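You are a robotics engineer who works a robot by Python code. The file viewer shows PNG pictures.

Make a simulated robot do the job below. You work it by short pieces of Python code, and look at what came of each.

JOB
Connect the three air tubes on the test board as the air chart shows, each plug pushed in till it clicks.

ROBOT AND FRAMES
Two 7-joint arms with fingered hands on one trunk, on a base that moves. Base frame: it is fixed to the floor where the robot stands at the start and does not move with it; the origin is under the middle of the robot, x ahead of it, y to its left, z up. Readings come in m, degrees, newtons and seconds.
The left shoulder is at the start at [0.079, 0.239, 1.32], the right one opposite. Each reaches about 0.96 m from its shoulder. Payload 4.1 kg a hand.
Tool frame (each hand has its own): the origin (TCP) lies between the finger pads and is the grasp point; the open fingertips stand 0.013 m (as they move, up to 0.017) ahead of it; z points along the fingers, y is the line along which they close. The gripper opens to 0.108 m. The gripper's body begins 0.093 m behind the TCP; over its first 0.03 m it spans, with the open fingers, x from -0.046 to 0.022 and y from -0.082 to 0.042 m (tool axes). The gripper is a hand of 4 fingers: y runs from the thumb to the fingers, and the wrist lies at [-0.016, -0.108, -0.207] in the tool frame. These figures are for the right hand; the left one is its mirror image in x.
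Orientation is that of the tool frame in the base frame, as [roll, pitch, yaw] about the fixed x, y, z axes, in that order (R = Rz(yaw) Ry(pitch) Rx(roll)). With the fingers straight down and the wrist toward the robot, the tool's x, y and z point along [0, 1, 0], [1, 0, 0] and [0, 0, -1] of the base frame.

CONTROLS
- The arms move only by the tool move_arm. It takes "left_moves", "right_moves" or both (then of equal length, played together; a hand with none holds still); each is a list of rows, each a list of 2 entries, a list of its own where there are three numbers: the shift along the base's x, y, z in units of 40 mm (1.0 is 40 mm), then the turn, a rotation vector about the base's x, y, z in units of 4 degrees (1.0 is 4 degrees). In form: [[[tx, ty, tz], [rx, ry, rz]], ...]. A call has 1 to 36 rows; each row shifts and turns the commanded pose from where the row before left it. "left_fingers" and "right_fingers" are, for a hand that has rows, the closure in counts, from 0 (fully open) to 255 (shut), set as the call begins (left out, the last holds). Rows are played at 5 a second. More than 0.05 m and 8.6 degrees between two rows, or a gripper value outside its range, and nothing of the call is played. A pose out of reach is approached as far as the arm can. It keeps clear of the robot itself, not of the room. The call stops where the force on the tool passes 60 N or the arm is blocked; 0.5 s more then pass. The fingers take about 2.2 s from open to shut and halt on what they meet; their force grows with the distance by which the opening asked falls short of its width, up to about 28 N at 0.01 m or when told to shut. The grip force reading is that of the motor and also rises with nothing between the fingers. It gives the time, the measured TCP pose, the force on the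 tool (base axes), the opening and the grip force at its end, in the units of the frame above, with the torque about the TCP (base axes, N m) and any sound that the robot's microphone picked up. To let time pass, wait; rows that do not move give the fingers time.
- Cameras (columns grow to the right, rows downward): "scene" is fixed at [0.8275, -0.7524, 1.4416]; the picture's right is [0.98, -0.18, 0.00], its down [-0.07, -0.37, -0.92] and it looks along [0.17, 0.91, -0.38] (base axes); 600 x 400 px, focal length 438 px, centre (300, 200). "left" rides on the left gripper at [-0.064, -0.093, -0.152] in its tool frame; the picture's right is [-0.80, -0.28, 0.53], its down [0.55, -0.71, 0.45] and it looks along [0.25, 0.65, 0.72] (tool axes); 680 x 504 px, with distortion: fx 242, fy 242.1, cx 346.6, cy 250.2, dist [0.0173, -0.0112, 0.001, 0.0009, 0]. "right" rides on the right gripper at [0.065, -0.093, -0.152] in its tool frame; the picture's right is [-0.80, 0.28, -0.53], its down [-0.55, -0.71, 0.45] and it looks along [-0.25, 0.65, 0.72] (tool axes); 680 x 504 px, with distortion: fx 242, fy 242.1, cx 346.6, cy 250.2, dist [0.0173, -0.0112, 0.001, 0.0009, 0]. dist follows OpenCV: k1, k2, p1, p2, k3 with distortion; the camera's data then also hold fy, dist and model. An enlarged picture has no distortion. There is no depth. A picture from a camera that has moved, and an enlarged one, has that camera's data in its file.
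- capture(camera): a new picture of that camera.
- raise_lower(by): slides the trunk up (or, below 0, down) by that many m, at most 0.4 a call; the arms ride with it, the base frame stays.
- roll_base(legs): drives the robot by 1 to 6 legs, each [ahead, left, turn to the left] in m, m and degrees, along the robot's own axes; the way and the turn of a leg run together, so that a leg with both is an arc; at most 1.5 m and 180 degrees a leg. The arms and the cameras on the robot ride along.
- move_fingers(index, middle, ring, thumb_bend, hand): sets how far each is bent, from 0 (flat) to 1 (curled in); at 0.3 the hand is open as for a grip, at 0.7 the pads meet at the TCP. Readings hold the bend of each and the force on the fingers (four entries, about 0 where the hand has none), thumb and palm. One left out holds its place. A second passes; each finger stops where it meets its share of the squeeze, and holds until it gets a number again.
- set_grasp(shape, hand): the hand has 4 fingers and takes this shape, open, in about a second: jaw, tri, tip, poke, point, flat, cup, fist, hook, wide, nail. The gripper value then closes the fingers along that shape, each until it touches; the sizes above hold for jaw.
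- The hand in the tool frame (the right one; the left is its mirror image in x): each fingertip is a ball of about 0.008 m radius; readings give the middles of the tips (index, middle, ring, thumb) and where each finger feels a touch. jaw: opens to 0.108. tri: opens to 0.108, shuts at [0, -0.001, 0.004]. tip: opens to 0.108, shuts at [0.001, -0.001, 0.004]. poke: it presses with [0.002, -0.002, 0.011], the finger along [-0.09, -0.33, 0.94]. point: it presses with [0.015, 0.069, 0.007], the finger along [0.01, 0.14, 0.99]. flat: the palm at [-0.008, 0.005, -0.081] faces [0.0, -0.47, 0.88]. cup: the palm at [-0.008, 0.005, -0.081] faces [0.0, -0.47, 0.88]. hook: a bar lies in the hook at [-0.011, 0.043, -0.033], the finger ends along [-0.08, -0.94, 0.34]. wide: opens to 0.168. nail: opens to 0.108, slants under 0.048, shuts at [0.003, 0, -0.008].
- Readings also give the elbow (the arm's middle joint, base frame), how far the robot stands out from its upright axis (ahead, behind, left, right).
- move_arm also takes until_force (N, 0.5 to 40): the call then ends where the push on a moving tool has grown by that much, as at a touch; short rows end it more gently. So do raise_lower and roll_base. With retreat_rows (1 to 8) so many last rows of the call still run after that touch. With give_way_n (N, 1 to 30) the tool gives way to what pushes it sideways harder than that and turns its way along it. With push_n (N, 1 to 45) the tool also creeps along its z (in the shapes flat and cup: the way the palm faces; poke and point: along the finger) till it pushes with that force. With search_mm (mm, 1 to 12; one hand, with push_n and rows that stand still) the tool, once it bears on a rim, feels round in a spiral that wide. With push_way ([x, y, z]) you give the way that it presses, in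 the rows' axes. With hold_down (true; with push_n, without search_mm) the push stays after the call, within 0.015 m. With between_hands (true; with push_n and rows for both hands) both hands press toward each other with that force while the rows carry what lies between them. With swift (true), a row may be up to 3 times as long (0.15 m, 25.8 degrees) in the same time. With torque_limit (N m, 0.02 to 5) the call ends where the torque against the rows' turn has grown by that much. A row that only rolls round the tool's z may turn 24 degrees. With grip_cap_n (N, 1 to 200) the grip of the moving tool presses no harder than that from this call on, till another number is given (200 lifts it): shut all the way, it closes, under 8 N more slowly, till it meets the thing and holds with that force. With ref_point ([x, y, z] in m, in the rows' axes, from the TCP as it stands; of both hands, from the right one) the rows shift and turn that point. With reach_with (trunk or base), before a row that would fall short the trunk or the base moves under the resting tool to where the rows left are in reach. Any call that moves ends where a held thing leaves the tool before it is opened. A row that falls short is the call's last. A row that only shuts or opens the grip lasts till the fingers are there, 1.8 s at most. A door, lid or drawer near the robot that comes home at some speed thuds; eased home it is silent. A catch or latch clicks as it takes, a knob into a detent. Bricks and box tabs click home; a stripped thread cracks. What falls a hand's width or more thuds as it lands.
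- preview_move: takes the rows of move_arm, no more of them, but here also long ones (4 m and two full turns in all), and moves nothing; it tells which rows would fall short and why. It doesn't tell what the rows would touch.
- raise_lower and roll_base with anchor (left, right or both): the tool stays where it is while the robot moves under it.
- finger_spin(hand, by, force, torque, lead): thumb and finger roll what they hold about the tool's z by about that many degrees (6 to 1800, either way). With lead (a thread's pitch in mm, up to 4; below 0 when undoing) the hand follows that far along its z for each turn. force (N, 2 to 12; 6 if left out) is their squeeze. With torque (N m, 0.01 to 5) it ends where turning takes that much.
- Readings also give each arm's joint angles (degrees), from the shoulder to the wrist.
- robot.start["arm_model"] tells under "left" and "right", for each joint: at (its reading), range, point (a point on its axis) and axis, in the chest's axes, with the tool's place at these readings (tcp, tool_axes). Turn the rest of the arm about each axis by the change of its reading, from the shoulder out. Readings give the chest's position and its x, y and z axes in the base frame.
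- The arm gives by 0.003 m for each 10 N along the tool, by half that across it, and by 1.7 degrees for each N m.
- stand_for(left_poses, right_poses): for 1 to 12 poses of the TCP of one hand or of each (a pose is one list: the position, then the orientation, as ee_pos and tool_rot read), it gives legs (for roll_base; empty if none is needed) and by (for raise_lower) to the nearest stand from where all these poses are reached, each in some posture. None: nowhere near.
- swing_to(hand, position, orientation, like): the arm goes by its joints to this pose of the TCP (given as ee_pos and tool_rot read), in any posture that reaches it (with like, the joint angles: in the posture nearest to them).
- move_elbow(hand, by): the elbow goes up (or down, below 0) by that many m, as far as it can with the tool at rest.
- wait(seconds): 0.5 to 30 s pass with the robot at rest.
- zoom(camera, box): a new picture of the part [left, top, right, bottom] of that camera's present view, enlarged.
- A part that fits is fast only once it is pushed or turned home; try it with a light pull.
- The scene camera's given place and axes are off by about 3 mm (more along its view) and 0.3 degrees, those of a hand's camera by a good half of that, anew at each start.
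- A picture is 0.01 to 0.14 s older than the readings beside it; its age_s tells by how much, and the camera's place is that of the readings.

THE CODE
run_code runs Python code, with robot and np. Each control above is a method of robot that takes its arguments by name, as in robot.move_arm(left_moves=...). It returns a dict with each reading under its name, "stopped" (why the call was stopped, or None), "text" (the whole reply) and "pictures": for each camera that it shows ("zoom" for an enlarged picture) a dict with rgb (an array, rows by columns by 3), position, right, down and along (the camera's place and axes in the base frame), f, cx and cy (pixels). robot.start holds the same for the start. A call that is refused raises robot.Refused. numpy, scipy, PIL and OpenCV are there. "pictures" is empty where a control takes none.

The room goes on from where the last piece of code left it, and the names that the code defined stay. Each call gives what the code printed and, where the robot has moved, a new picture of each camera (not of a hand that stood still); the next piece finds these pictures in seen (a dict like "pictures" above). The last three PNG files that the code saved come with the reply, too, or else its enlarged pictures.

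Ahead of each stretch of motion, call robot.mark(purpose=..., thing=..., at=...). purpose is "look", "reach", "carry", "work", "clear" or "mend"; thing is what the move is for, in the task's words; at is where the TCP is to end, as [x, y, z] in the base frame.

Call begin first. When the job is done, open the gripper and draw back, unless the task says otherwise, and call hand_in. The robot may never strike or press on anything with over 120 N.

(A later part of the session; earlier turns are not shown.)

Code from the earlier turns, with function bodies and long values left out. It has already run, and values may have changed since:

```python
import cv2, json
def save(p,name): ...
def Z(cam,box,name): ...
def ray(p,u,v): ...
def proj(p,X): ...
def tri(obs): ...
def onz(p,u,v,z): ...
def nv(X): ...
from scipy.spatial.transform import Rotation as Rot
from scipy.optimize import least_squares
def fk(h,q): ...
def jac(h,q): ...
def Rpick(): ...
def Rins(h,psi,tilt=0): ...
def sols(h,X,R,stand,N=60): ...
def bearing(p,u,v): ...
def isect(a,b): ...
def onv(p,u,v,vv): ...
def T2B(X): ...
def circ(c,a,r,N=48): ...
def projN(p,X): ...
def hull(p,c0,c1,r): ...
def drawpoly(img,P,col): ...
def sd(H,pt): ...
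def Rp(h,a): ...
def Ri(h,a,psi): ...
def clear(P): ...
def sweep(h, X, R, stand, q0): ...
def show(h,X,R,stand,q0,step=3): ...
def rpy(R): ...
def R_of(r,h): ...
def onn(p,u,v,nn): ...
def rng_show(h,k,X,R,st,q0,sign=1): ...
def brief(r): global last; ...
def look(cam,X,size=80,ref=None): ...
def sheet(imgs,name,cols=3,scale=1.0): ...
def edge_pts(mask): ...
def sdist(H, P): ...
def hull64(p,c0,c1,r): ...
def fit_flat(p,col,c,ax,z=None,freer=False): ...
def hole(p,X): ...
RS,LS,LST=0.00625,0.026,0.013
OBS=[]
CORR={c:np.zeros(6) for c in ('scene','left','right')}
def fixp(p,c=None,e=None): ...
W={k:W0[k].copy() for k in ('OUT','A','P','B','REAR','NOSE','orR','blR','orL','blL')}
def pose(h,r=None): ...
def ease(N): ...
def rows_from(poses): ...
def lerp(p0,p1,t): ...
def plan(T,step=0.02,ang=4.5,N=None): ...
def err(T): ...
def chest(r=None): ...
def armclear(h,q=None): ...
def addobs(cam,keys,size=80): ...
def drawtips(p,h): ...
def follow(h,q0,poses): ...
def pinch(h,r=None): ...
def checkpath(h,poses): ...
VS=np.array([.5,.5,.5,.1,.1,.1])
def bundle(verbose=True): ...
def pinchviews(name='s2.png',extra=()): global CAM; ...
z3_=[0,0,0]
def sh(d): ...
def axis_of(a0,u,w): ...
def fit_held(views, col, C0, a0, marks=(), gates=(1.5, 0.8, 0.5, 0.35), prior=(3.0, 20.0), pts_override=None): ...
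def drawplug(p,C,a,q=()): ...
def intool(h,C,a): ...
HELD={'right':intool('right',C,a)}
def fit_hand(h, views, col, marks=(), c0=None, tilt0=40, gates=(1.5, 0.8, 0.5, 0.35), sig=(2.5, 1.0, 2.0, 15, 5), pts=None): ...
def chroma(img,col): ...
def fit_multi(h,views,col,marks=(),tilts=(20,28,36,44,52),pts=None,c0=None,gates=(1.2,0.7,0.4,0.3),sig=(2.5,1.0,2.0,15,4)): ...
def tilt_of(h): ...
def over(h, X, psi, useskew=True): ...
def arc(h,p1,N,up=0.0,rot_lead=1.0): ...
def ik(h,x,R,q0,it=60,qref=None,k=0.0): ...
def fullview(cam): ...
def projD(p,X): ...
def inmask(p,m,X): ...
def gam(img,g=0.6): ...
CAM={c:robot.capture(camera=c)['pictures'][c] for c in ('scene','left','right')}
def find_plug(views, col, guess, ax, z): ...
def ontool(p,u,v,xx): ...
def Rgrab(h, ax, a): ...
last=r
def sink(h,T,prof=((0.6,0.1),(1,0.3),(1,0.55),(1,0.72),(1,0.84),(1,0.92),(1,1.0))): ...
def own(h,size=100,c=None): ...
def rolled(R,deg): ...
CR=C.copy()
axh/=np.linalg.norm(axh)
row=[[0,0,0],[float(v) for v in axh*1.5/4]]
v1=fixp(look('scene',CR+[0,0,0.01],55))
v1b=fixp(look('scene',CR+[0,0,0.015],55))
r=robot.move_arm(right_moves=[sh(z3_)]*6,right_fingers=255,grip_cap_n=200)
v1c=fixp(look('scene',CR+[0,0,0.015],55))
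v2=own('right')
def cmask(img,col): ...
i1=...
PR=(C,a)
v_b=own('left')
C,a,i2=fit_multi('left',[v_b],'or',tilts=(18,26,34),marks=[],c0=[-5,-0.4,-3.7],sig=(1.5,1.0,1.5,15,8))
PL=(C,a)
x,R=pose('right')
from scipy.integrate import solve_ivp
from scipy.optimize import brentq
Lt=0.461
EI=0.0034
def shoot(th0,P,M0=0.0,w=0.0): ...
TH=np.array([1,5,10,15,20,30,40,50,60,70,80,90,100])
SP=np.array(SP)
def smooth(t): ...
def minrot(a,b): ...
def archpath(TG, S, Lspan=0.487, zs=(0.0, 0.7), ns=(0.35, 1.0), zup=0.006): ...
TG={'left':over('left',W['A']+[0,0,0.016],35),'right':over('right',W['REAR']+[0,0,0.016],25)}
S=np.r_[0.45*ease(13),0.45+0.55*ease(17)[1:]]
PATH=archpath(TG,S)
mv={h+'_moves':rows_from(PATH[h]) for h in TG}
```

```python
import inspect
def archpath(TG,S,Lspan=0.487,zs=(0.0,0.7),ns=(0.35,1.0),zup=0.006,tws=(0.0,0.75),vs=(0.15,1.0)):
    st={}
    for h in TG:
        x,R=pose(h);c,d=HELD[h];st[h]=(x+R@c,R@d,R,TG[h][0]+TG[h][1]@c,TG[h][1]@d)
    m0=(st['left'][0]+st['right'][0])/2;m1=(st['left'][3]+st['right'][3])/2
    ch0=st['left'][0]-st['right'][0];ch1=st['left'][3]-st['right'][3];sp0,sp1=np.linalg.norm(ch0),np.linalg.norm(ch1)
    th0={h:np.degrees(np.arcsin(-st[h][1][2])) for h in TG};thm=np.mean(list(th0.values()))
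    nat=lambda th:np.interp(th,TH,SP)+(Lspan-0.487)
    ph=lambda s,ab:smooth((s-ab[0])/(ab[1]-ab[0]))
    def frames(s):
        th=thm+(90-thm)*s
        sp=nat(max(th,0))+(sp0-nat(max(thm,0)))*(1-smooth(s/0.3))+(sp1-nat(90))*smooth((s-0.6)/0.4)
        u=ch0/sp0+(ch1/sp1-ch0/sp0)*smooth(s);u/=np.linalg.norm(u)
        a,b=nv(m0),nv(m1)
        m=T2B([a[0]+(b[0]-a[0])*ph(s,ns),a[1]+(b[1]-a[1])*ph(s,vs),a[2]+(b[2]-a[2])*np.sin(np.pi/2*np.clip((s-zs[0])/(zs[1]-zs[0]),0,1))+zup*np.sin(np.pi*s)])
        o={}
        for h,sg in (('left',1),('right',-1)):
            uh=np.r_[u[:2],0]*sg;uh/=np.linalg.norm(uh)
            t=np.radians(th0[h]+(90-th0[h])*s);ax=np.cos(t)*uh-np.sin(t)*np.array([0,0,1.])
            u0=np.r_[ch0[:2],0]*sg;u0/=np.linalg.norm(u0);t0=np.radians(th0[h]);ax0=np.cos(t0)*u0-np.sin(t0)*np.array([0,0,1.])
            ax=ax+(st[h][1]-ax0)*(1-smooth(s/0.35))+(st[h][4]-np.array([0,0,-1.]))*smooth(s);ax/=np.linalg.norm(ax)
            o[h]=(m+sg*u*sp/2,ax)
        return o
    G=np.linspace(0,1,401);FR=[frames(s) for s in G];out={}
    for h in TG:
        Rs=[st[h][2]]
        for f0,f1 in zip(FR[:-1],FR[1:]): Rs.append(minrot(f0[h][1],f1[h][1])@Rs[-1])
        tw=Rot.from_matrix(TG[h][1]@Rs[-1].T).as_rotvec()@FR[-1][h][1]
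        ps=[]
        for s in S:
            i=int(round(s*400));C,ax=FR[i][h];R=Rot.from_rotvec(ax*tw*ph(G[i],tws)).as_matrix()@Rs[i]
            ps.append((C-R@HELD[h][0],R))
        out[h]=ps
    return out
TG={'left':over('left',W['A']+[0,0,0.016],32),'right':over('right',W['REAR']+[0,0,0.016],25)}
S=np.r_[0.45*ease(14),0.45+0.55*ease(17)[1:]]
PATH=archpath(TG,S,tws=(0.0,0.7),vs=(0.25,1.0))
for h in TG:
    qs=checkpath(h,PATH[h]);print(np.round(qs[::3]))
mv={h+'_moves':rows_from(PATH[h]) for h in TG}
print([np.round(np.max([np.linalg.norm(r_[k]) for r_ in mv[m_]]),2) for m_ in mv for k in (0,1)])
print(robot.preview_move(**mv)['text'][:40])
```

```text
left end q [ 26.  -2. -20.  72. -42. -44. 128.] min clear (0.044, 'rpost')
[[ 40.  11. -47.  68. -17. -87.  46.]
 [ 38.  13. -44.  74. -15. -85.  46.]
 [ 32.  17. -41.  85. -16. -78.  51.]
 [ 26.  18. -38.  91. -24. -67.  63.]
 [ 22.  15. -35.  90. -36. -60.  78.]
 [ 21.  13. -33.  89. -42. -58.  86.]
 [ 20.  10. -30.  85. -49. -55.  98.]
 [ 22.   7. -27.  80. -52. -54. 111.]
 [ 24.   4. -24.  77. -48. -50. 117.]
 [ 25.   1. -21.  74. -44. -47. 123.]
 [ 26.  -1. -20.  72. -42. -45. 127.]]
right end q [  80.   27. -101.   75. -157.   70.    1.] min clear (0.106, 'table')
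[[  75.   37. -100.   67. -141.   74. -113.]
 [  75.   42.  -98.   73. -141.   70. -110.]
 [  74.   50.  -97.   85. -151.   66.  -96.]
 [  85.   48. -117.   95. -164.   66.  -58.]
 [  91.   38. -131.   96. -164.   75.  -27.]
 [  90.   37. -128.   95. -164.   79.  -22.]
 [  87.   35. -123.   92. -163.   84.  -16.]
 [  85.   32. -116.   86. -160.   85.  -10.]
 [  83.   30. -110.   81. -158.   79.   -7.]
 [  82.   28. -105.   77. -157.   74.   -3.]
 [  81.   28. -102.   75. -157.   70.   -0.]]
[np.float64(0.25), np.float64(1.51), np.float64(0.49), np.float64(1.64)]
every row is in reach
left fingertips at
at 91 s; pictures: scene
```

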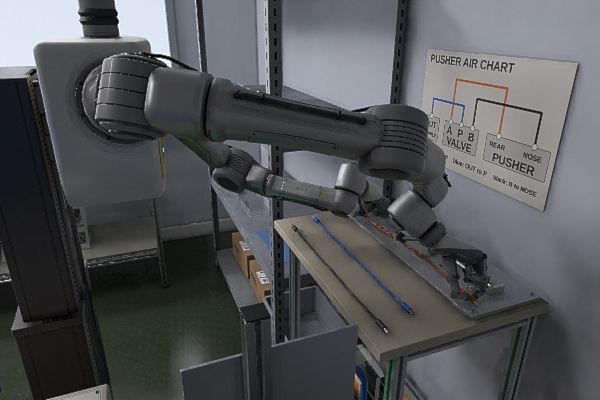

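```python
PATH={'left':archpath(TG,S,tws=(0.0,0.72),vs=(0.25,1.0))['left'],'right':archpath(TG,S,tws=(0.05,0.9),vs=(0.25,1.0))['right']}
for h in TG: qs=checkpath(h,PATH[h])
mv={h+'_moves':rows_from(PATH[h][:15]) for h in TG}
robot.mark(purpose='carry',thing='orange tube',at=[float(v) for v in TG['right'][0]])
r=robot.move_arm(**mv);brief(r);err({h:PATH[h][14] for h in TG})
vl=own('left');vr=own('right');x,R=pose('right');v1=fixp(look('scene',x,55));x,R=pose('left');v4=fixp(look('scene',x,55))
sheet([gam(v['rgb']) for v in (vl,vr,v4,v1)],'s1.png',2)
```

```text
left end q [ 26.  -2. -19.  72. -42. -44. 127.] min clear (0.043, 'rpost')
right end q [  81.   27. -102.   75. -157.   70.    1.] min clear (0.106, 'table')
t 95.5 stopped: None | base [0.5742, 0.138, 11.4] chest z 1.3181
  left nv [1.3204 0.1844 0.9452] q [21.3, 13.9, -33.4, 89.5, -38.2, -58.6, 82.3] elb [0.828 0.329 0.978]
     F [1.2, 0.5, -0.9] T [0.03, 0.02, 0.02] w 0.0063 gf 12.6 ff [9.6, 0.0, 0.0, 0.0, 9.8, 0.0] tips [-0.0021, 0.0097, -0.0066] [-0.0014, -0.0119, -0.0099]
  right nv [ 1.3179 -0.2542  0.9429] q [91.5, 45.8, -125.3, 96.6, -164.2, 60.5, -37.8] elb [ 1.033 -0.363  1.377]
     F [0.0, 0.3, -0.8] T [-0.03, 0.05, -0.02] w 0.0069 gf 12.9 ff [9.2, 0.0, 0.0, 0.0, 9.7, 0.0] tips [0.0028, 0.0108, -0.0082] [0.0024, -0.0109, -0.0091]
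  + left_touch : [[0.0004, 0.006, -0.0018], None, None, [-0.0001, -0.0051, -0.0027]]
  + right_touch : [[0.0022, 0.0077, -0.004], None, None, [0.0006, -0.0046, -0.0032]]
  + left joints allow a turn about the tool's z of : [360.0, -60.0]
  + right joints allow a turn about the tool's z of : [290.0, 0.0]
  err left [ 0.8 -1.6 -0.2] mm [-0.1   0.06  0.27] deg
  err right [ 1.4  1.4 -0.5] mm [-0.18 -0.1   0.36] deg
at 96 s; pictures: scene, right, left, s1.png
```

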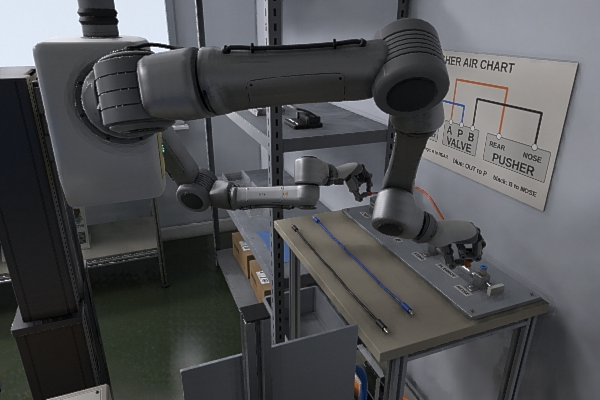

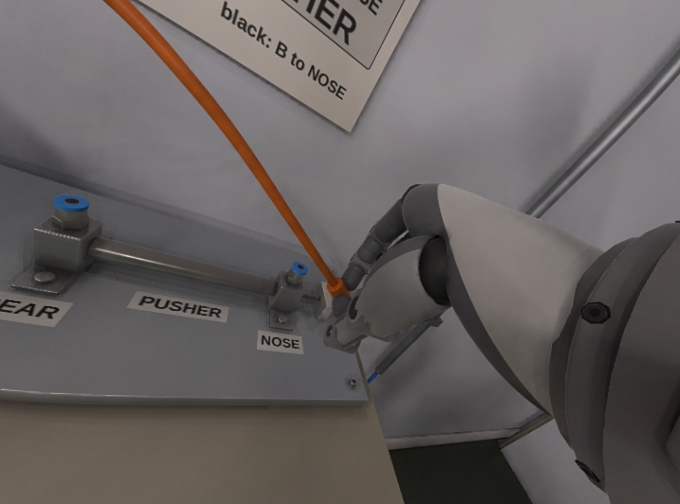

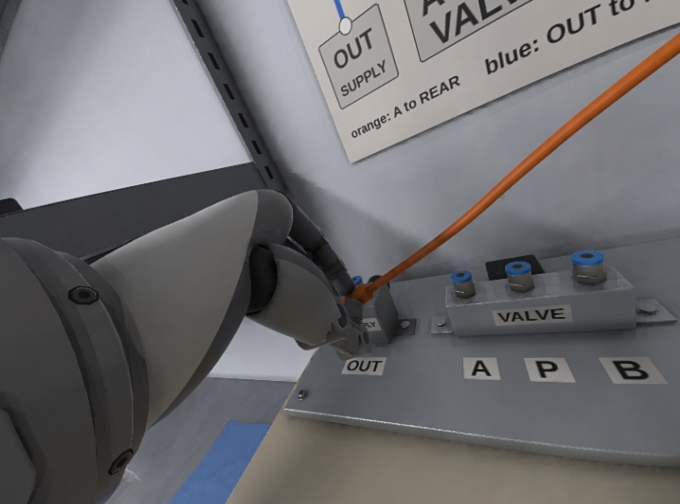

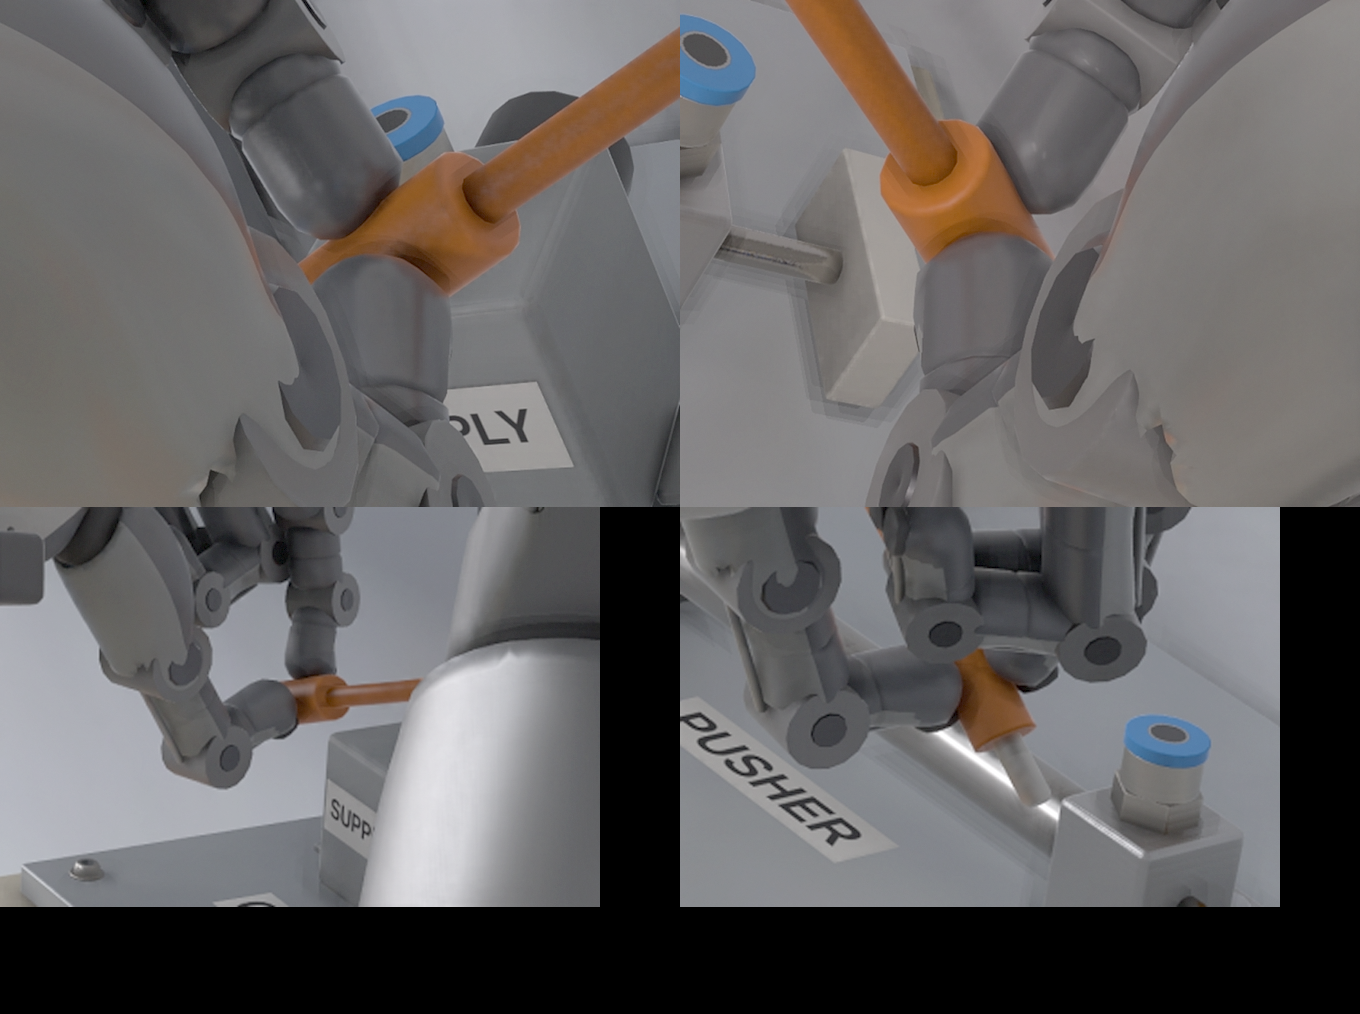

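```python
C,a,i1=fit_multi('right',[vr,v1],'or',tilts=(22,30,38),marks=[(v1,0.026,356,295,2),(vr,-0.013,253,162,3)],c0=[3,0,-3],sig=(2.5,1.0,2.0,15,8));print(nv(C),nv(a))
C,a,i2=fit_multi('left',[vl,v4],'or',tilts=(-5,5,15),marks=[(vl,-0.013,484,197,3),(v4,-0.013,335,188,2)],c0=[-4,-0.4,-2],sig=(2.5,1.0,2.5,15,8));print(nv(C),nv(a))
sheet(i1+i2,'s1.png',2,0.9)
vl2=own('left');print(np.abs(vl2['rgb'].astype(int)-vl['rgb']).mean())
```

```text
right plug in tool: centre [ 4.   0.8 -0.3] axis [-0.787  0.038  0.616] tilt 38.1 skew 2.2
[ 1.3197 -0.2507  0.944 ] [ 0.0579 -0.7712 -0.634 ]
left plug in tool: centre [-5.1 -0.4 -0.4] axis [0.962 0.08  0.262] tilt 15.2 skew 4.6
[1.3215 0.1796 0.9466] [-0.0891  0.9082 -0.4088]
6.341728545461577
at 96 s; pictures: s1.png
```

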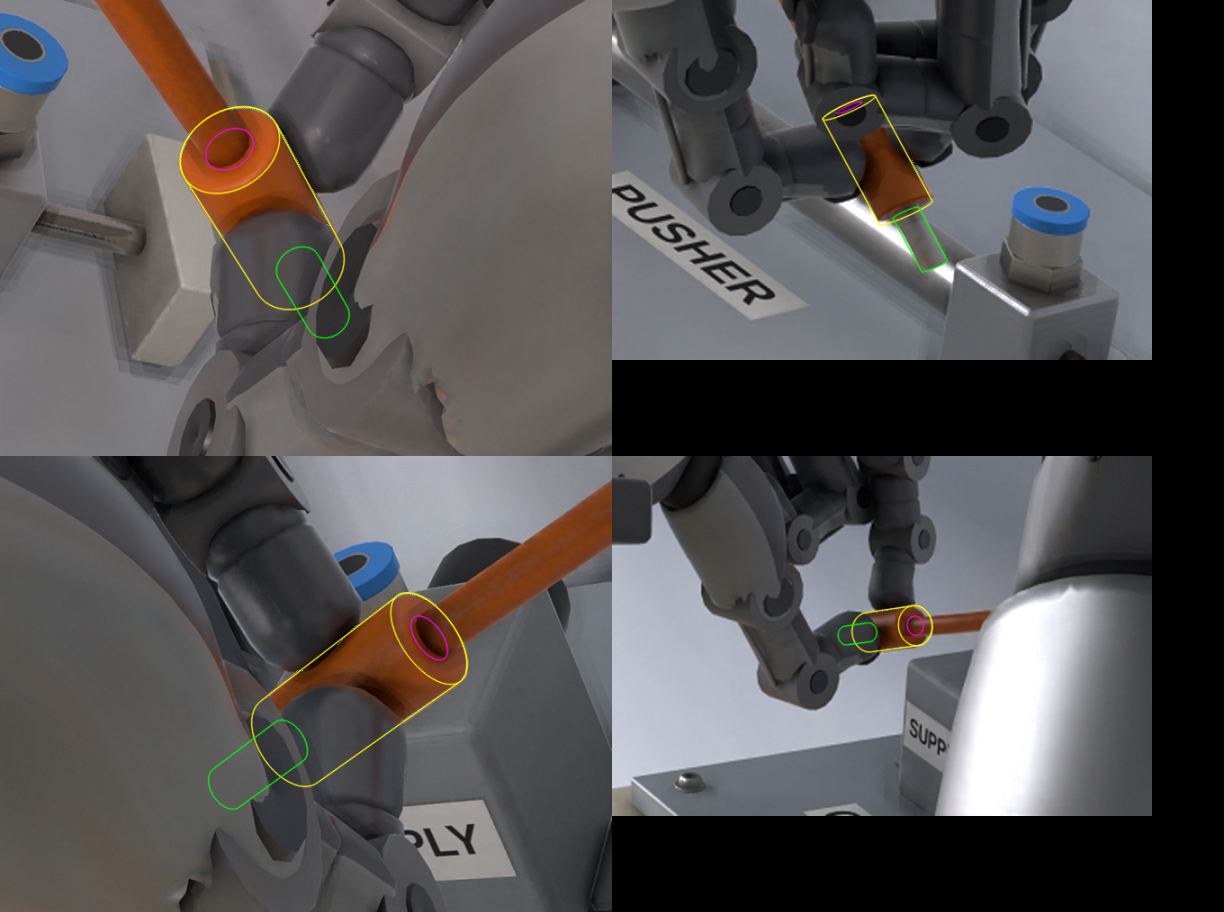

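```python
def reframe(p,q):
    s=q['f']/p['f'];M=np.array([[s,0,q['cx']-s*p['cx']],[0,s,q['cy']-s*p['cy']]])
    return cv2.warpAffine(p['rgb'],M,(q['rgb'].shape[1],q['rgb'].shape[0]))
sheet([gam(reframe(v2,vr)),gam(vr['rgb']),gam(reframe(v_b,vl)),gam(vl['rgb'])],'s1.png',2)
print([(p['cx'],p['cy']) for p in (v2,vr,v_b,vl,vl2)])
d=np.clip(128+3*(reframe(vl2,vl).astype(int)-vl['rgb']),0,255).astype(np.uint8)
x,R=pose('right');v1=fixp(look('scene',x,30));x,R=pose('left');v4=fixp(look('scene',x,25))
sheet([gam(v1['rgb']),gam(v4['rgb']),d],'s2.png',3)
```

```text
[(344.1, -91.2), (337.7, -64.2), (330.6, -77.7), (337.7, -77.7), (330.6, -77.7)]
at 96 s; pictures: s1.png
```

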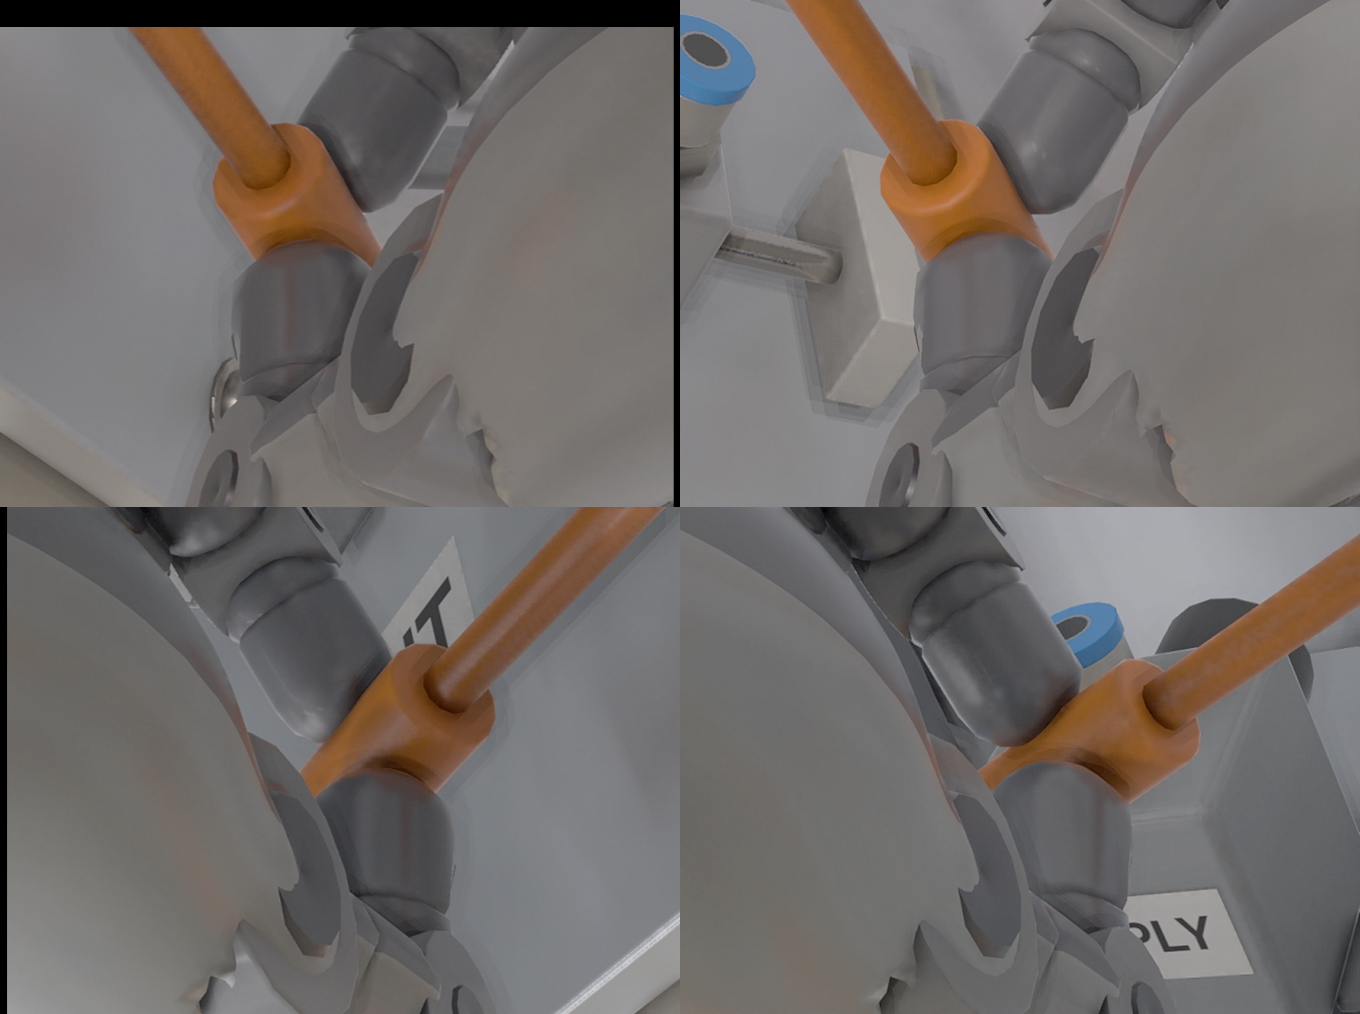

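```python
NIMG=[0]
def show_(imgs,cols=2,scale=1.0):
    NIMG[0]+=1;sheet(imgs,f'p{NIMG[0]:03d}.png',cols,scale)
HELD['right']=(np.array([0.0042,0.001,-0.0015]),HELD['right'][1])
TG={'left':over('left',W['A']+[0,0,0.016],24),'right':over('right',W['REAR']+[0,0,0.016],36)}
S=ease(20)
PATH=archpath(TG,S,zs=(0,0.5),ns=(0.05,1.0),zup=0.006,tws=(0.0,0.8),vs=(0.0,1.0))
for h in TG:
    qs=checkpath(h,PATH[h]);print(np.round(qs[::4]))
for i in range(0,len(S),2):
    cs=[nv(PATH[h][i][0]+PATH[h][i][1]@HELD[h][0]) for h in TG];print(round(S[i],2),cs[0],cs[1],round(np.linalg.norm(cs[0]-cs[1]),3),[np.round(nv(PATH[h][i][1]@HELD[h][1]),2) for h in TG])
mv={h+'_moves':rows_from(PATH[h]) for h in TG}
print([np.round(np.max([np.linalg.norm(r_[k]) for r_ in mv[m_]]),2) for m_ in mv for k in (0,1)])
print(robot.preview_move(**mv)['text'][:200])
def campose(h,x,R):
    s=1 if h=='right' else -1
    p=dict(CAM[h]);p['position']=x+R@[0.065*s,-0.093,-0.152]
    p['right']=R@[-0.80,0.28*s,-0.53*s];p['down']=R@[-0.55*s,-0.71,0.45];p['along']=R@[-0.25*s,0.65,0.72];return p
for h in TG: print(h,{k:np.round(proj(campose(h,*TG[h]),W[k])) for k in ('OUT','A','P','B','REAR','NOSE')})
```

```text
left end q [ 24.  -7. -13.  66. -66. -37. 156.] min clear (0.065, 'rpost')
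[[ 21.  14. -33.  90. -38. -59.  82.]
 [ 19.  13. -31.  90. -38. -53.  89.]
 [ 17.   8. -24.  84. -51. -41. 109.]
 [ 19.   0. -17.  74. -67. -38. 136.]
 [ 23.  -4. -14.  67. -68. -38. 150.]
 [ 24.  -7. -13.  66. -66. -37. 156.]]
right end q [  80.   34. -101.   80. -159.   58.   -5.] min clear (0.136, 'table')
[[  92.   46. -125.   97. -164.   60.  -38.]
 [  92.   47. -124.   97. -164.   58.  -32.]
 [  89.   46. -118.   95. -162.   60.  -24.]
 [  85.   40. -110.   88. -160.   64.  -14.]
 [  82.   35. -104.   82. -158.   61.   -8.]
 [  80.   34. -101.   80. -159.   58.   -5.]]
0.0 [1.3215 0.1796 0.9466] [ 1.3194 -0.2505  0.9452] 0.43 [array([-0.09,  0.91, -0.41]), array([ 0.06, -0.77, -0.63])]
0.05 [1.3215 0.177  0.949 ] [ 1.3194 -0.247   0.9476] 0.424 [array([-0.08,  0.88, -0.46]), array([ 0.05, -0.74, -0.67])]
0.14 [1.323  0.1767 0.9529] [ 1.3211 -0.2418  0.9514] 0.418 [array([-0.06,  0.83, -0.55]), array([ 0.04, -0.69, -0.72])]
0.25 [1.3286 0.1771 0.9571] [ 1.3268 -0.231   0.9554] 0.408 [array([-0.02,  0.76, -0.65]), array([ 0.01, -0.62, -0.79])]
0.37 [1.3388 0.1746 0.9606] [ 1.3372 -0.2105  0.9585] 0.385 [array([ 0.  ,  0.66, -0.75]), array([-0.  , -0.53, -0.85])]
0.5 [1.3517 0.1711 0.9619] [ 1.3504 -0.1854  0.9596] 0.356 [array([ 0.  ,  0.54, -0.84]), array([-0.  , -0.43, -0.9 ])]
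0.63 [1.365  0.1656 0.9615] [ 1.364  -0.1582  0.959 ] 0.324 [array([ 0.  ,  0.41, -0.91]), array([-0.  , -0.32, -0.95])]
0.75 [1.3763 0.1517 0.9602] [ 1.3755 -0.1264  0.9577] 0.278 [array([ 0.  ,  0.28, -0.96]), array([-0.  , -0.21, -0.98])]
0.86 [1.3834 0.1347 0.9584] [ 1.3828 -0.0982  0.9562] 0.233 [array([ 0.  ,  0.16, -0.99]), array([-0.  , -0.12, -0.99])]
0.95 [1.3865 0.1204 0.9567] [ 1.386  -0.0789  0.9548] 0.199 [array([ 0.  ,  0.06, -1.  ]), array([-0.  , -0.05, -1.  ])]
1.0 [1.3871 0.1123 0.9557] [ 1.3867 -0.0699  0.9539] 0.182 [array([ 0.,  0., -1.]), array([ 0., -0., -1.])]
[np.float64(0.24), np.float64(1.3), np.float64(0.43), np.float64(1.07)]
every row is in reach
left fingertips at the last pose, as now bent (base frame): [[1.334, 0.392, 0.955], [1.276, 0.394, 0.959], [1.263, 0.393, 0.944], [1.326, 0.372, 0.956]]
right fingertips at the l
left {'OUT': array([280., 217.]), 'A': array([322., 322.]), 'P': array([347., 370.]), 'B': array([376., 426.]), 'REAR': array([458., 585.]), 'NOSE': array([-155., -882.])}
right {'OUT': array([ 60., 557.]), 'A': array([156., 504.]), 'P': array([210., 455.]), 'B': array([260., 409.]), 'REAR': array([356., 322.]), 'NOSE': array([476., 213.])}
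at 96 s; pictures: scene
```

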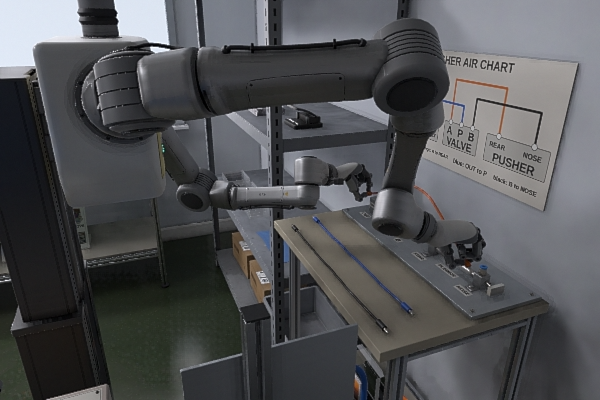

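```python
r=robot.move_arm(**mv);brief(r);err(TG)
def allcams():
    global CAM
    CAM={c:robot.capture(camera=c)['pictures'][c] for c in ('scene','left','right')}
allcams()
def plugC(h):
    x,R=pose(h);return x+R@HELD[h][0]
vl=fixp(look('left',plugC('left'),100));vr=fixp(look('right',plugC('right'),100))
v1=fixp(look('scene',plugC('right')-[0,0,0.02],50));v4=fixp(look('scene',plugC('left')-[0,0,0.02],50))
print(proj(CAM['right'],plugC('left')),proj(CAM['left'],plugC('right')))
v5=fixp(look('right',plugC('left')-[0,0,0.02],200))
show_([gam(v['rgb']) for v in (vl,vr,v5,v4,v1)],3,0.9)
```

```text
t 100.9 stopped: None | base [0.5742, 0.1381, 11.4] chest z 1.3185
  left nv [1.3861 0.113  0.9513] q [26.1, 2.1, -27.5, 66.7, -57.1, -45.7, 162.8] elb [0.855 0.248 0.983]
     F [-0.2, -0.1, 0.2] T [-0.02, -0.01, 0.01] w 0.0048 gf 12.7 ff [9.6, 0.0, 0.0, 0.1, 9.6, 0.0] tips [-0.0021, 0.0097, -0.0066] [-0.0016, -0.0111, -0.0093]
  right nv [ 1.3851 -0.0699  0.9485] q [79.6, 34.2, -100.1, 79.9, -159.8, 57.7, -4.9] elb [ 1.051 -0.307  1.287]
     F [0.2, 0.3, -0.9] T [0.0, 0.0, -0.02] w 0.0073 gf 12.7 ff [9.4, 0.0, 0.0, 0.0, 9.2, 0.0] tips [0.0028, 0.0108, -0.0082] [0.0024, -0.0109, -0.0091]
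  + left_touch : [[0.0008, 0.0059, -0.0009], None, None, [0.001, -0.0054, -0.0012]]
  + right_touch : [[0.0017, 0.0056, -0.0045], None, None, [0.0014, -0.0049, -0.0032]]
  + left joints allow a turn about the tool's z of : [20.0, -60.0]
  + right joints allow a turn about the tool's z of : [360.0, -10.0]
  err left [-0.   0.4  0.7] mm [0.3  0.05 0.03] deg
  err right [ 0.2 -0.1 -1.2] mm [0.26 0.16 0.21] deg
[ 90.967  498.9975] [525.0401 582.864 ]
at 101 s; pictures: scene, right, left, p001.png
```

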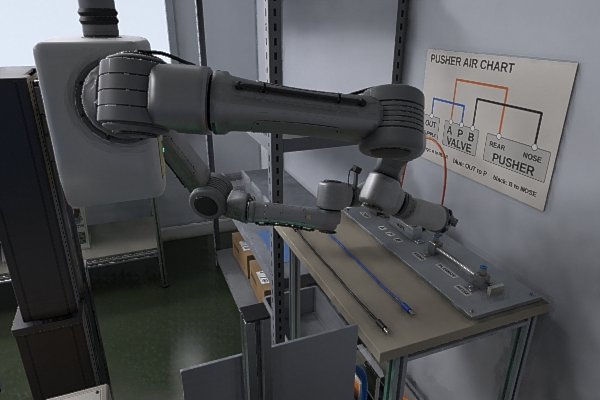

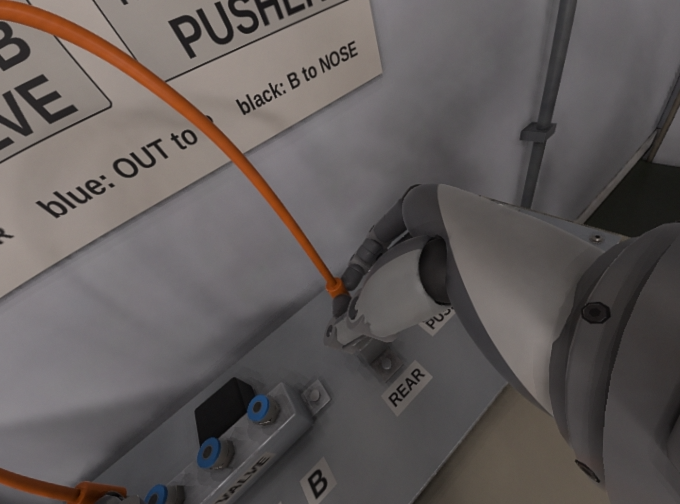

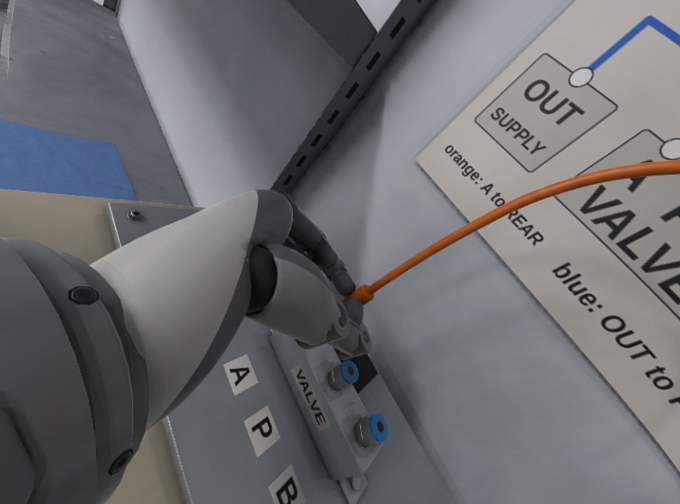

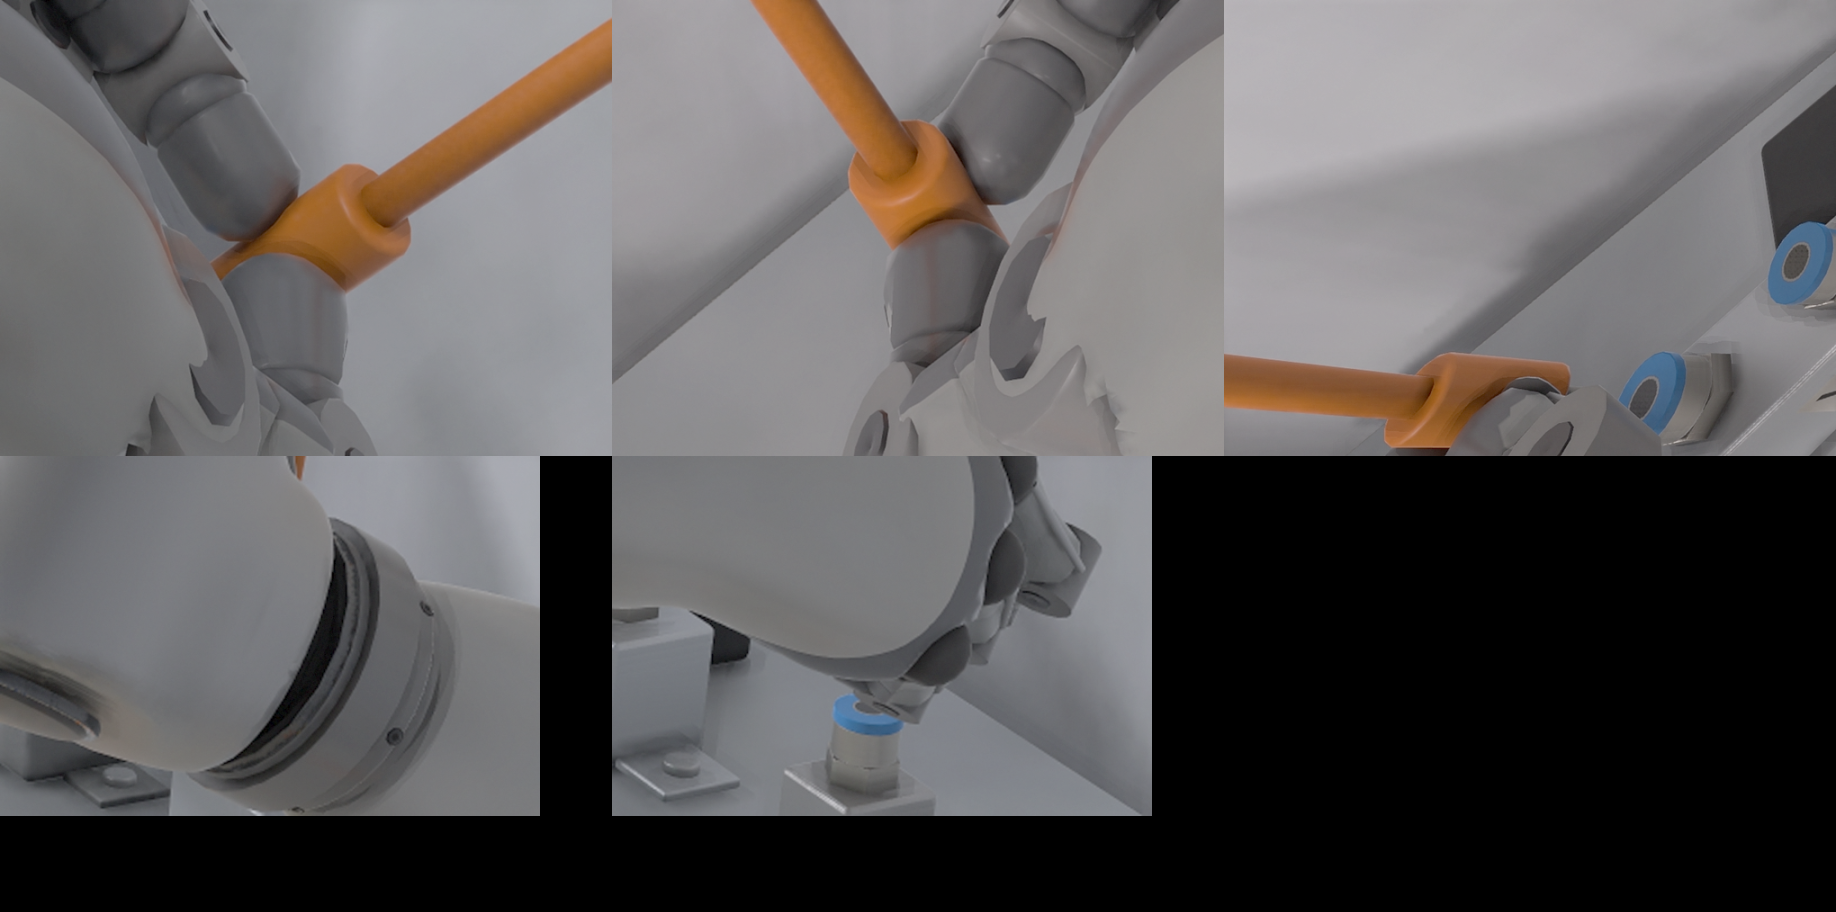

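```python
EV={}
def vkey(p): return (p['cam'],)+tuple(np.round(p['position0'] if 'position0' in p else p['position'],4))
def bundle(verbose=True):
    keys=list(W);cams=['scene','left','right']
    views=sorted({vkey(p) for k,p,uv,s in OBS if p['cam']!='scene'})
    VI=[None if p['cam']=='scene' else views.index(vkey(p)) for k,p,uv,s in OBS]
    x0=np.r_[np.concatenate([CORR[c] for c in cams]),np.concatenate([W[k]*1000 for k in keys]),np.concatenate([EV.get(v,np.zeros(6)) for v in views])]
    def un(x):
        return {c:x[6*i:6*i+6] for i,c in enumerate(cams)},{k:x[18+3*i:21+3*i]/1000 for i,k in enumerate(keys)},x[18+3*len(keys):].reshape(-1,6)
    def res(x):
        C,P,E=un(x);o=[];cache={}
        for (k,p,uv,s),vi in zip(OBS,VI):
            key=(p['cam'],vi)
            if key not in cache: cache[key]=fixp(p,C[p['cam']],None if vi is None else E[vi])
            q=cache[key];d=P[k]-q['position'];z=d@q['along']
            o+=[(p['cx']+p['f']*(d@q['right'])/z-uv[0])/s,(p['cy']+p['f']*(d@q['down'])/z-uv[1])/s]
        o+=list(C['scene']/[3,3,5,.3,.3,.3])+list(C['left']/[1.5,1.5,2,.17,.17,.17])+list(C['right']/[1.5,1.5,2,.17,.17,.17])
        o+=list((E/VS).ravel())
        for grp in (('orR','blR','orL','blL'),('A','P','B'),('REAR','NOSE')):
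            o+=[(P[g][2]-P[grp[0]][2])/0.0001 for g in grp[1:]]
        o+=list((P['A']+P['B']-2*P['P'])/0.0002)
        return np.array(o)
    s=least_squares(res,x0,loss='soft_l1',f_scale=2,max_nfev=15);C,P,E=un(s.x)
    for c in cams: CORR[c]=C[c].copy()
    for k in keys: W[k]=P[k].copy()
    for v,e in zip(views,E): EV[v]=e.copy()
    if verbose:
        cov=np.linalg.inv(s.jac.T@s.jac);sg=np.sqrt(np.diag(cov))
        print('rms',np.sqrt(np.mean(s.fun[:2*len(OBS)]**2)),'max',np.abs(s.fun).max())
        for c in cams: print(c,np.round(CORR[c],2))
        for i,k in enumerate(keys[:6]): print(k,nv(W[k]),np.round(sg[18+3*i:21+3*i],1))
def best(p):
    # picture with mount and pose corrections
    q=fixp(p,None,EV.get(vkey(p)) if p['cam']!='scene' else None);return q
def truepose(h,p):
    # the hand's pose as the camera p (raw picture of that hand) sees it, after the ports have pinned it
    s=1 if h=='right' else -1
    e=EV.get(vkey(p),np.zeros(6));x,R=pose(h)
    B=np.array([p['right'],p['down'],p['along']]).T
    xc=np.array(p['position'])-R@np.array([0.065*s,-0.093,-0.152])
    dR=Rot.from_rotvec(np.radians(e[3:])).as_matrix()
    return np.array(p['position'])+e[:3]/1000+dR@(x-np.array(p['position'])),dR@R,np.round((xc-x)*1000,1)
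VS=np.array([.7,.7,.7,.12,.12,.12])
ims=addobs('left',['P','B'],70)+addobs('right',['A','P','B'],80)
bundle()
rl=look('left',plugC('left'),90);rr=look('right',plugC('right'),90);r5=look('right',plugC('left')-[0,0,0.012],130)
for p in (rl,rr,r5): print(vkey(p),np.round(EV.get(vkey(p),np.nan),2))
for h,p in (('left',rl),('right',rr)): print(h,nv(truepose(h,p)[0]),truepose(h,p)[2])
show_(ims,5,0.4)
show_([gam(v['rgb']) for v in (rl,rr,r5)],3,1.0)
```

```text
left P miss px [22.4 -5. ]
left B miss px [26.2 -3.1]
right A no hole
right P miss px [8.8 3. ]
right B miss px [10.  1.]
rms 0.36652101482112814 max 1.695218395059876
scene [ 1.35  0.3   3.66 -0.09  0.03 -0.05]
left [-0.29 -1.55 -0.8   0.17 -0.03  0.07]
right [-0.27  1.02 -0.33  0.07  0.06  0.02]
OUT [1.3869 0.2152 0.9284] [1.2 0.9 0.8]
A [1.3867 0.1122 0.9142] [1.1 0.7 0.7]
P [1.3865 0.0701 0.9142] [1.1 0.6 0.7]
B [1.3863 0.028  0.9142] [1.1 0.6 0.7]
REAR [ 1.3863 -0.0698  0.9122] [1.2 0.8 0.7]
NOSE [ 1.3859 -0.2399  0.9122] [1.3 0.8 0.7]
('left', np.float64(1.1923), np.float64(0.3266), np.float64(1.0608)) [-0.3   0.2  -0.52  0.02  0.07  0.01]
('right', np.float64(1.2527), np.float64(0.1993), np.float64(1.097)) [ 0.27  0.33  0.22  0.04 -0.04 -0.  ]
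('right', np.float64(1.2527), np.float64(0.1993), np.float64(1.097)) [ 0.27  0.33  0.22  0.04 -0.04 -0.  ]
left [1.3858 0.1134 0.9506] [-0.4 -0.1 -0.3]
right [ 1.3855 -0.0695  0.9488] [-1.7 -2.1 -0.2]
at 101 s; pictures: p002.png
```

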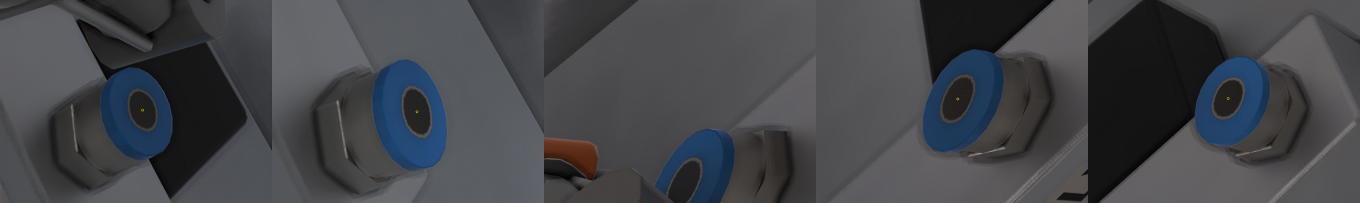

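```python
MOUNT={}
for h in ('left','right'):
    ps={vkey(p):p for k,p,uv,s in OBS if p['cam']==h}.values()
    ts=[p['tool'][1].T@(np.array(p['position'])-p['tool'][0]) for p in ps]
    Bs=[p['tool'][1].T@np.array([p['right'],p['down'],p['along']]).T for p in ps]
    U,_,Vt=np.linalg.svd(np.mean(Bs,0));MOUNT[h]=(np.median(ts,0),U@Vt);print(h,np.round(np.array(ts)*1000,1).tolist())
def toolfrom(h,p):
    # tool pose from a raw picture of that hand (plus its port-pinned correction)
    q=fixp(p,np.zeros(6),EV.get(vkey(p)));B=np.array([q['right'],q['down'],q['along']]).T
    R=B@MOUNT[h][1].T;return q['position']-R@MOUNT[h][0],R
POSE={}
_pose_read=pose
def pose(h,r=None):
    if r is None and h in POSE and POSE[h][0] is last: return POSE[h][1]
    return _pose_read(h,r)
for h,p in (('left',rl),('right',rr)):
    POSE[h]=(last,toolfrom(h,p));print(h,nv(pose(h)[0]),nv(_pose_read(h)[0]))
show_([gam(v['rgb']) for v in (rl,rr,r5)],2,1.0)
```

```text
left [[-64.6, -92.3, -152.0], [-65.3, -90.2, -150.1], [-65.2, -93.0, -152.6], [-65.1, -92.1, -151.8], [-64.4, -92.8, -151.1], [-64.6, -93.1, -152.3]]
right [[63.3, -92.4, -151.2], [65.5, -92.2, -150.6], [63.8, -91.6, -150.5], [63.8, -93.3, -151.8], [64.7, -92.3, -151.5], [63.2, -92.8, -154.0]]
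left [1.3847 0.1126 0.95  ] [1.3861 0.113  0.9513]
right [ 1.3833 -0.0707  0.95  ] [ 1.3851 -0.0699  0.9485]
at 101 s; pictures: p004.png
```

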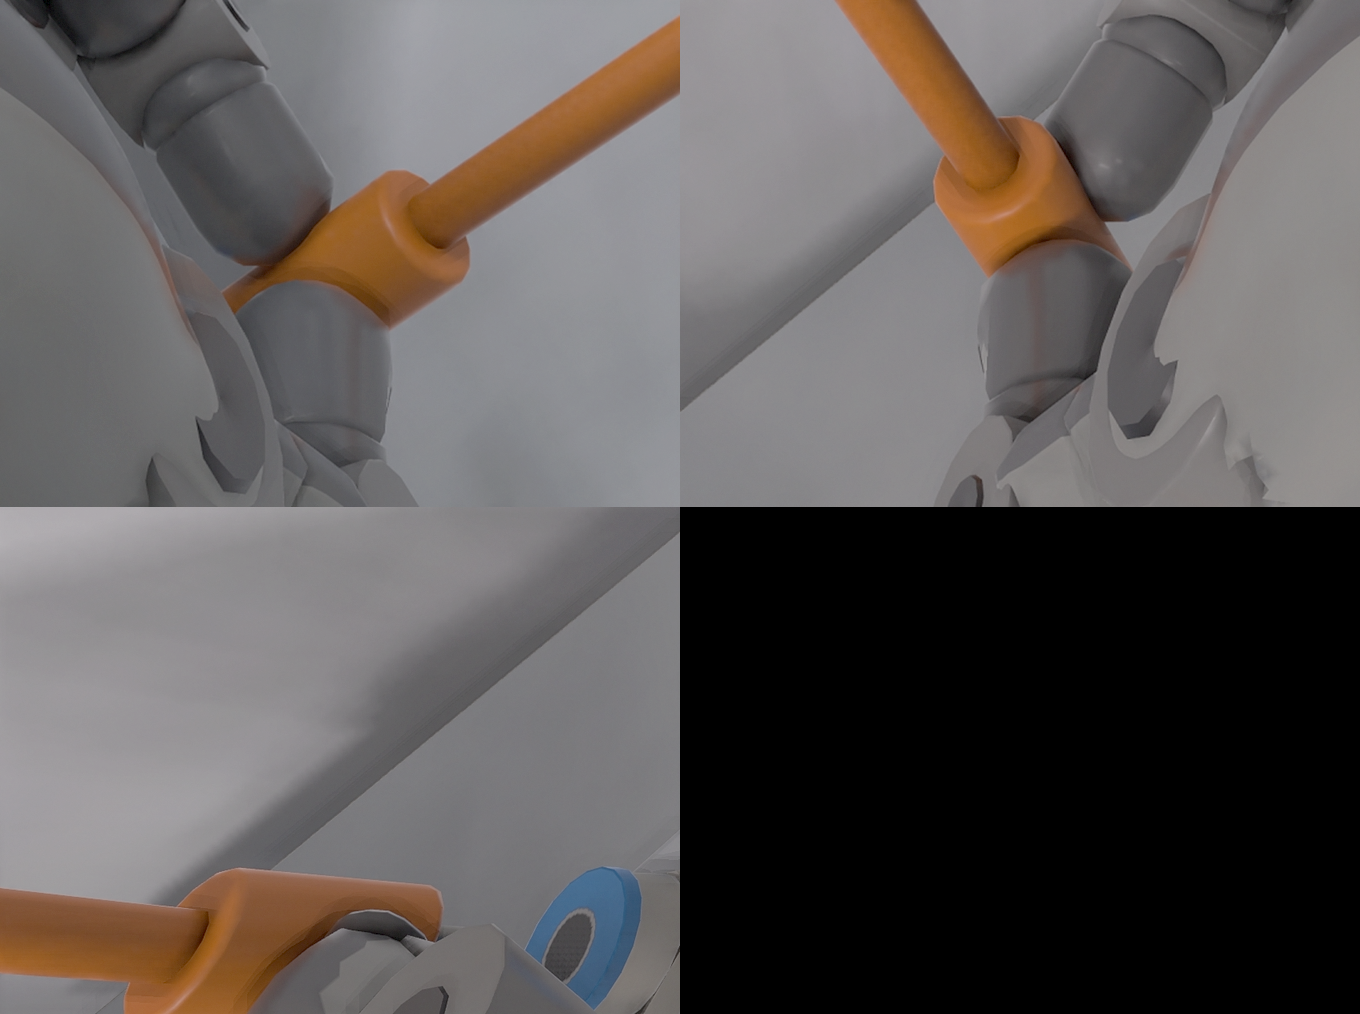

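```python
def report(h,C,a,port):
    tip=C+a*(LS/2+LST);print(h,'tip - port (n,v,z mm)',np.round(nv(tip-W[port])*1000,1),'axis',np.round(nv(a),3),'lean deg',round(np.degrees(np.arccos(-a[2])),1))
bl_,b5,br_=best(rl),best(r5),best(rr)
C,a,i2=fit_multi('left',[bl_,b5],'or',tilts=(5,13,20),marks=[(bl_,-0.013,428,221,3),(b5,-0.013,183,440,6)],c0=[-5,-0.4,0],sig=(2.5,1.5,2.5,15,8));report('left',C,a,'A');PLl=(C,a)
drawpoly(i2[1],projN(b5,circ(W['A'],[0,0,1],0.0037))-0.5,(255,0,0))
print('A miss',projN(b5,W['A'][None]))
C,a,i1=fit_multi('right',[br_],'or',tilts=(30,37,44),marks=[(br_,-0.013,307,165,3)],c0=[4,0.8,-1.5],sig=(2,1.0,2,10,4));report('right',C,a,'REAR');PLr=(C,a)
show_(i2+i1,2)
```

```text
left plug in tool: centre [-4.   0.   0.9] axis [0.968 0.092 0.234] tilt 13.6 skew 5.3
left tip - port (n,v,z mm) [-0.8  0.6 13.3] axis [-0.027  0.028 -0.999] lean deg 2.2
A miss [[567.9222 440.7854]]
right plug in tool: centre [ 3.4  0.7 -1.2] axis [-0.823 -0.018  0.568] tilt 34.6 skew -1.0
right tip - port (n,v,z mm) [-3.7 -0.5 15.3] axis [-0.082  0.016 -0.996] lean deg 4.8
at 101 s; pictures: p005.png
```

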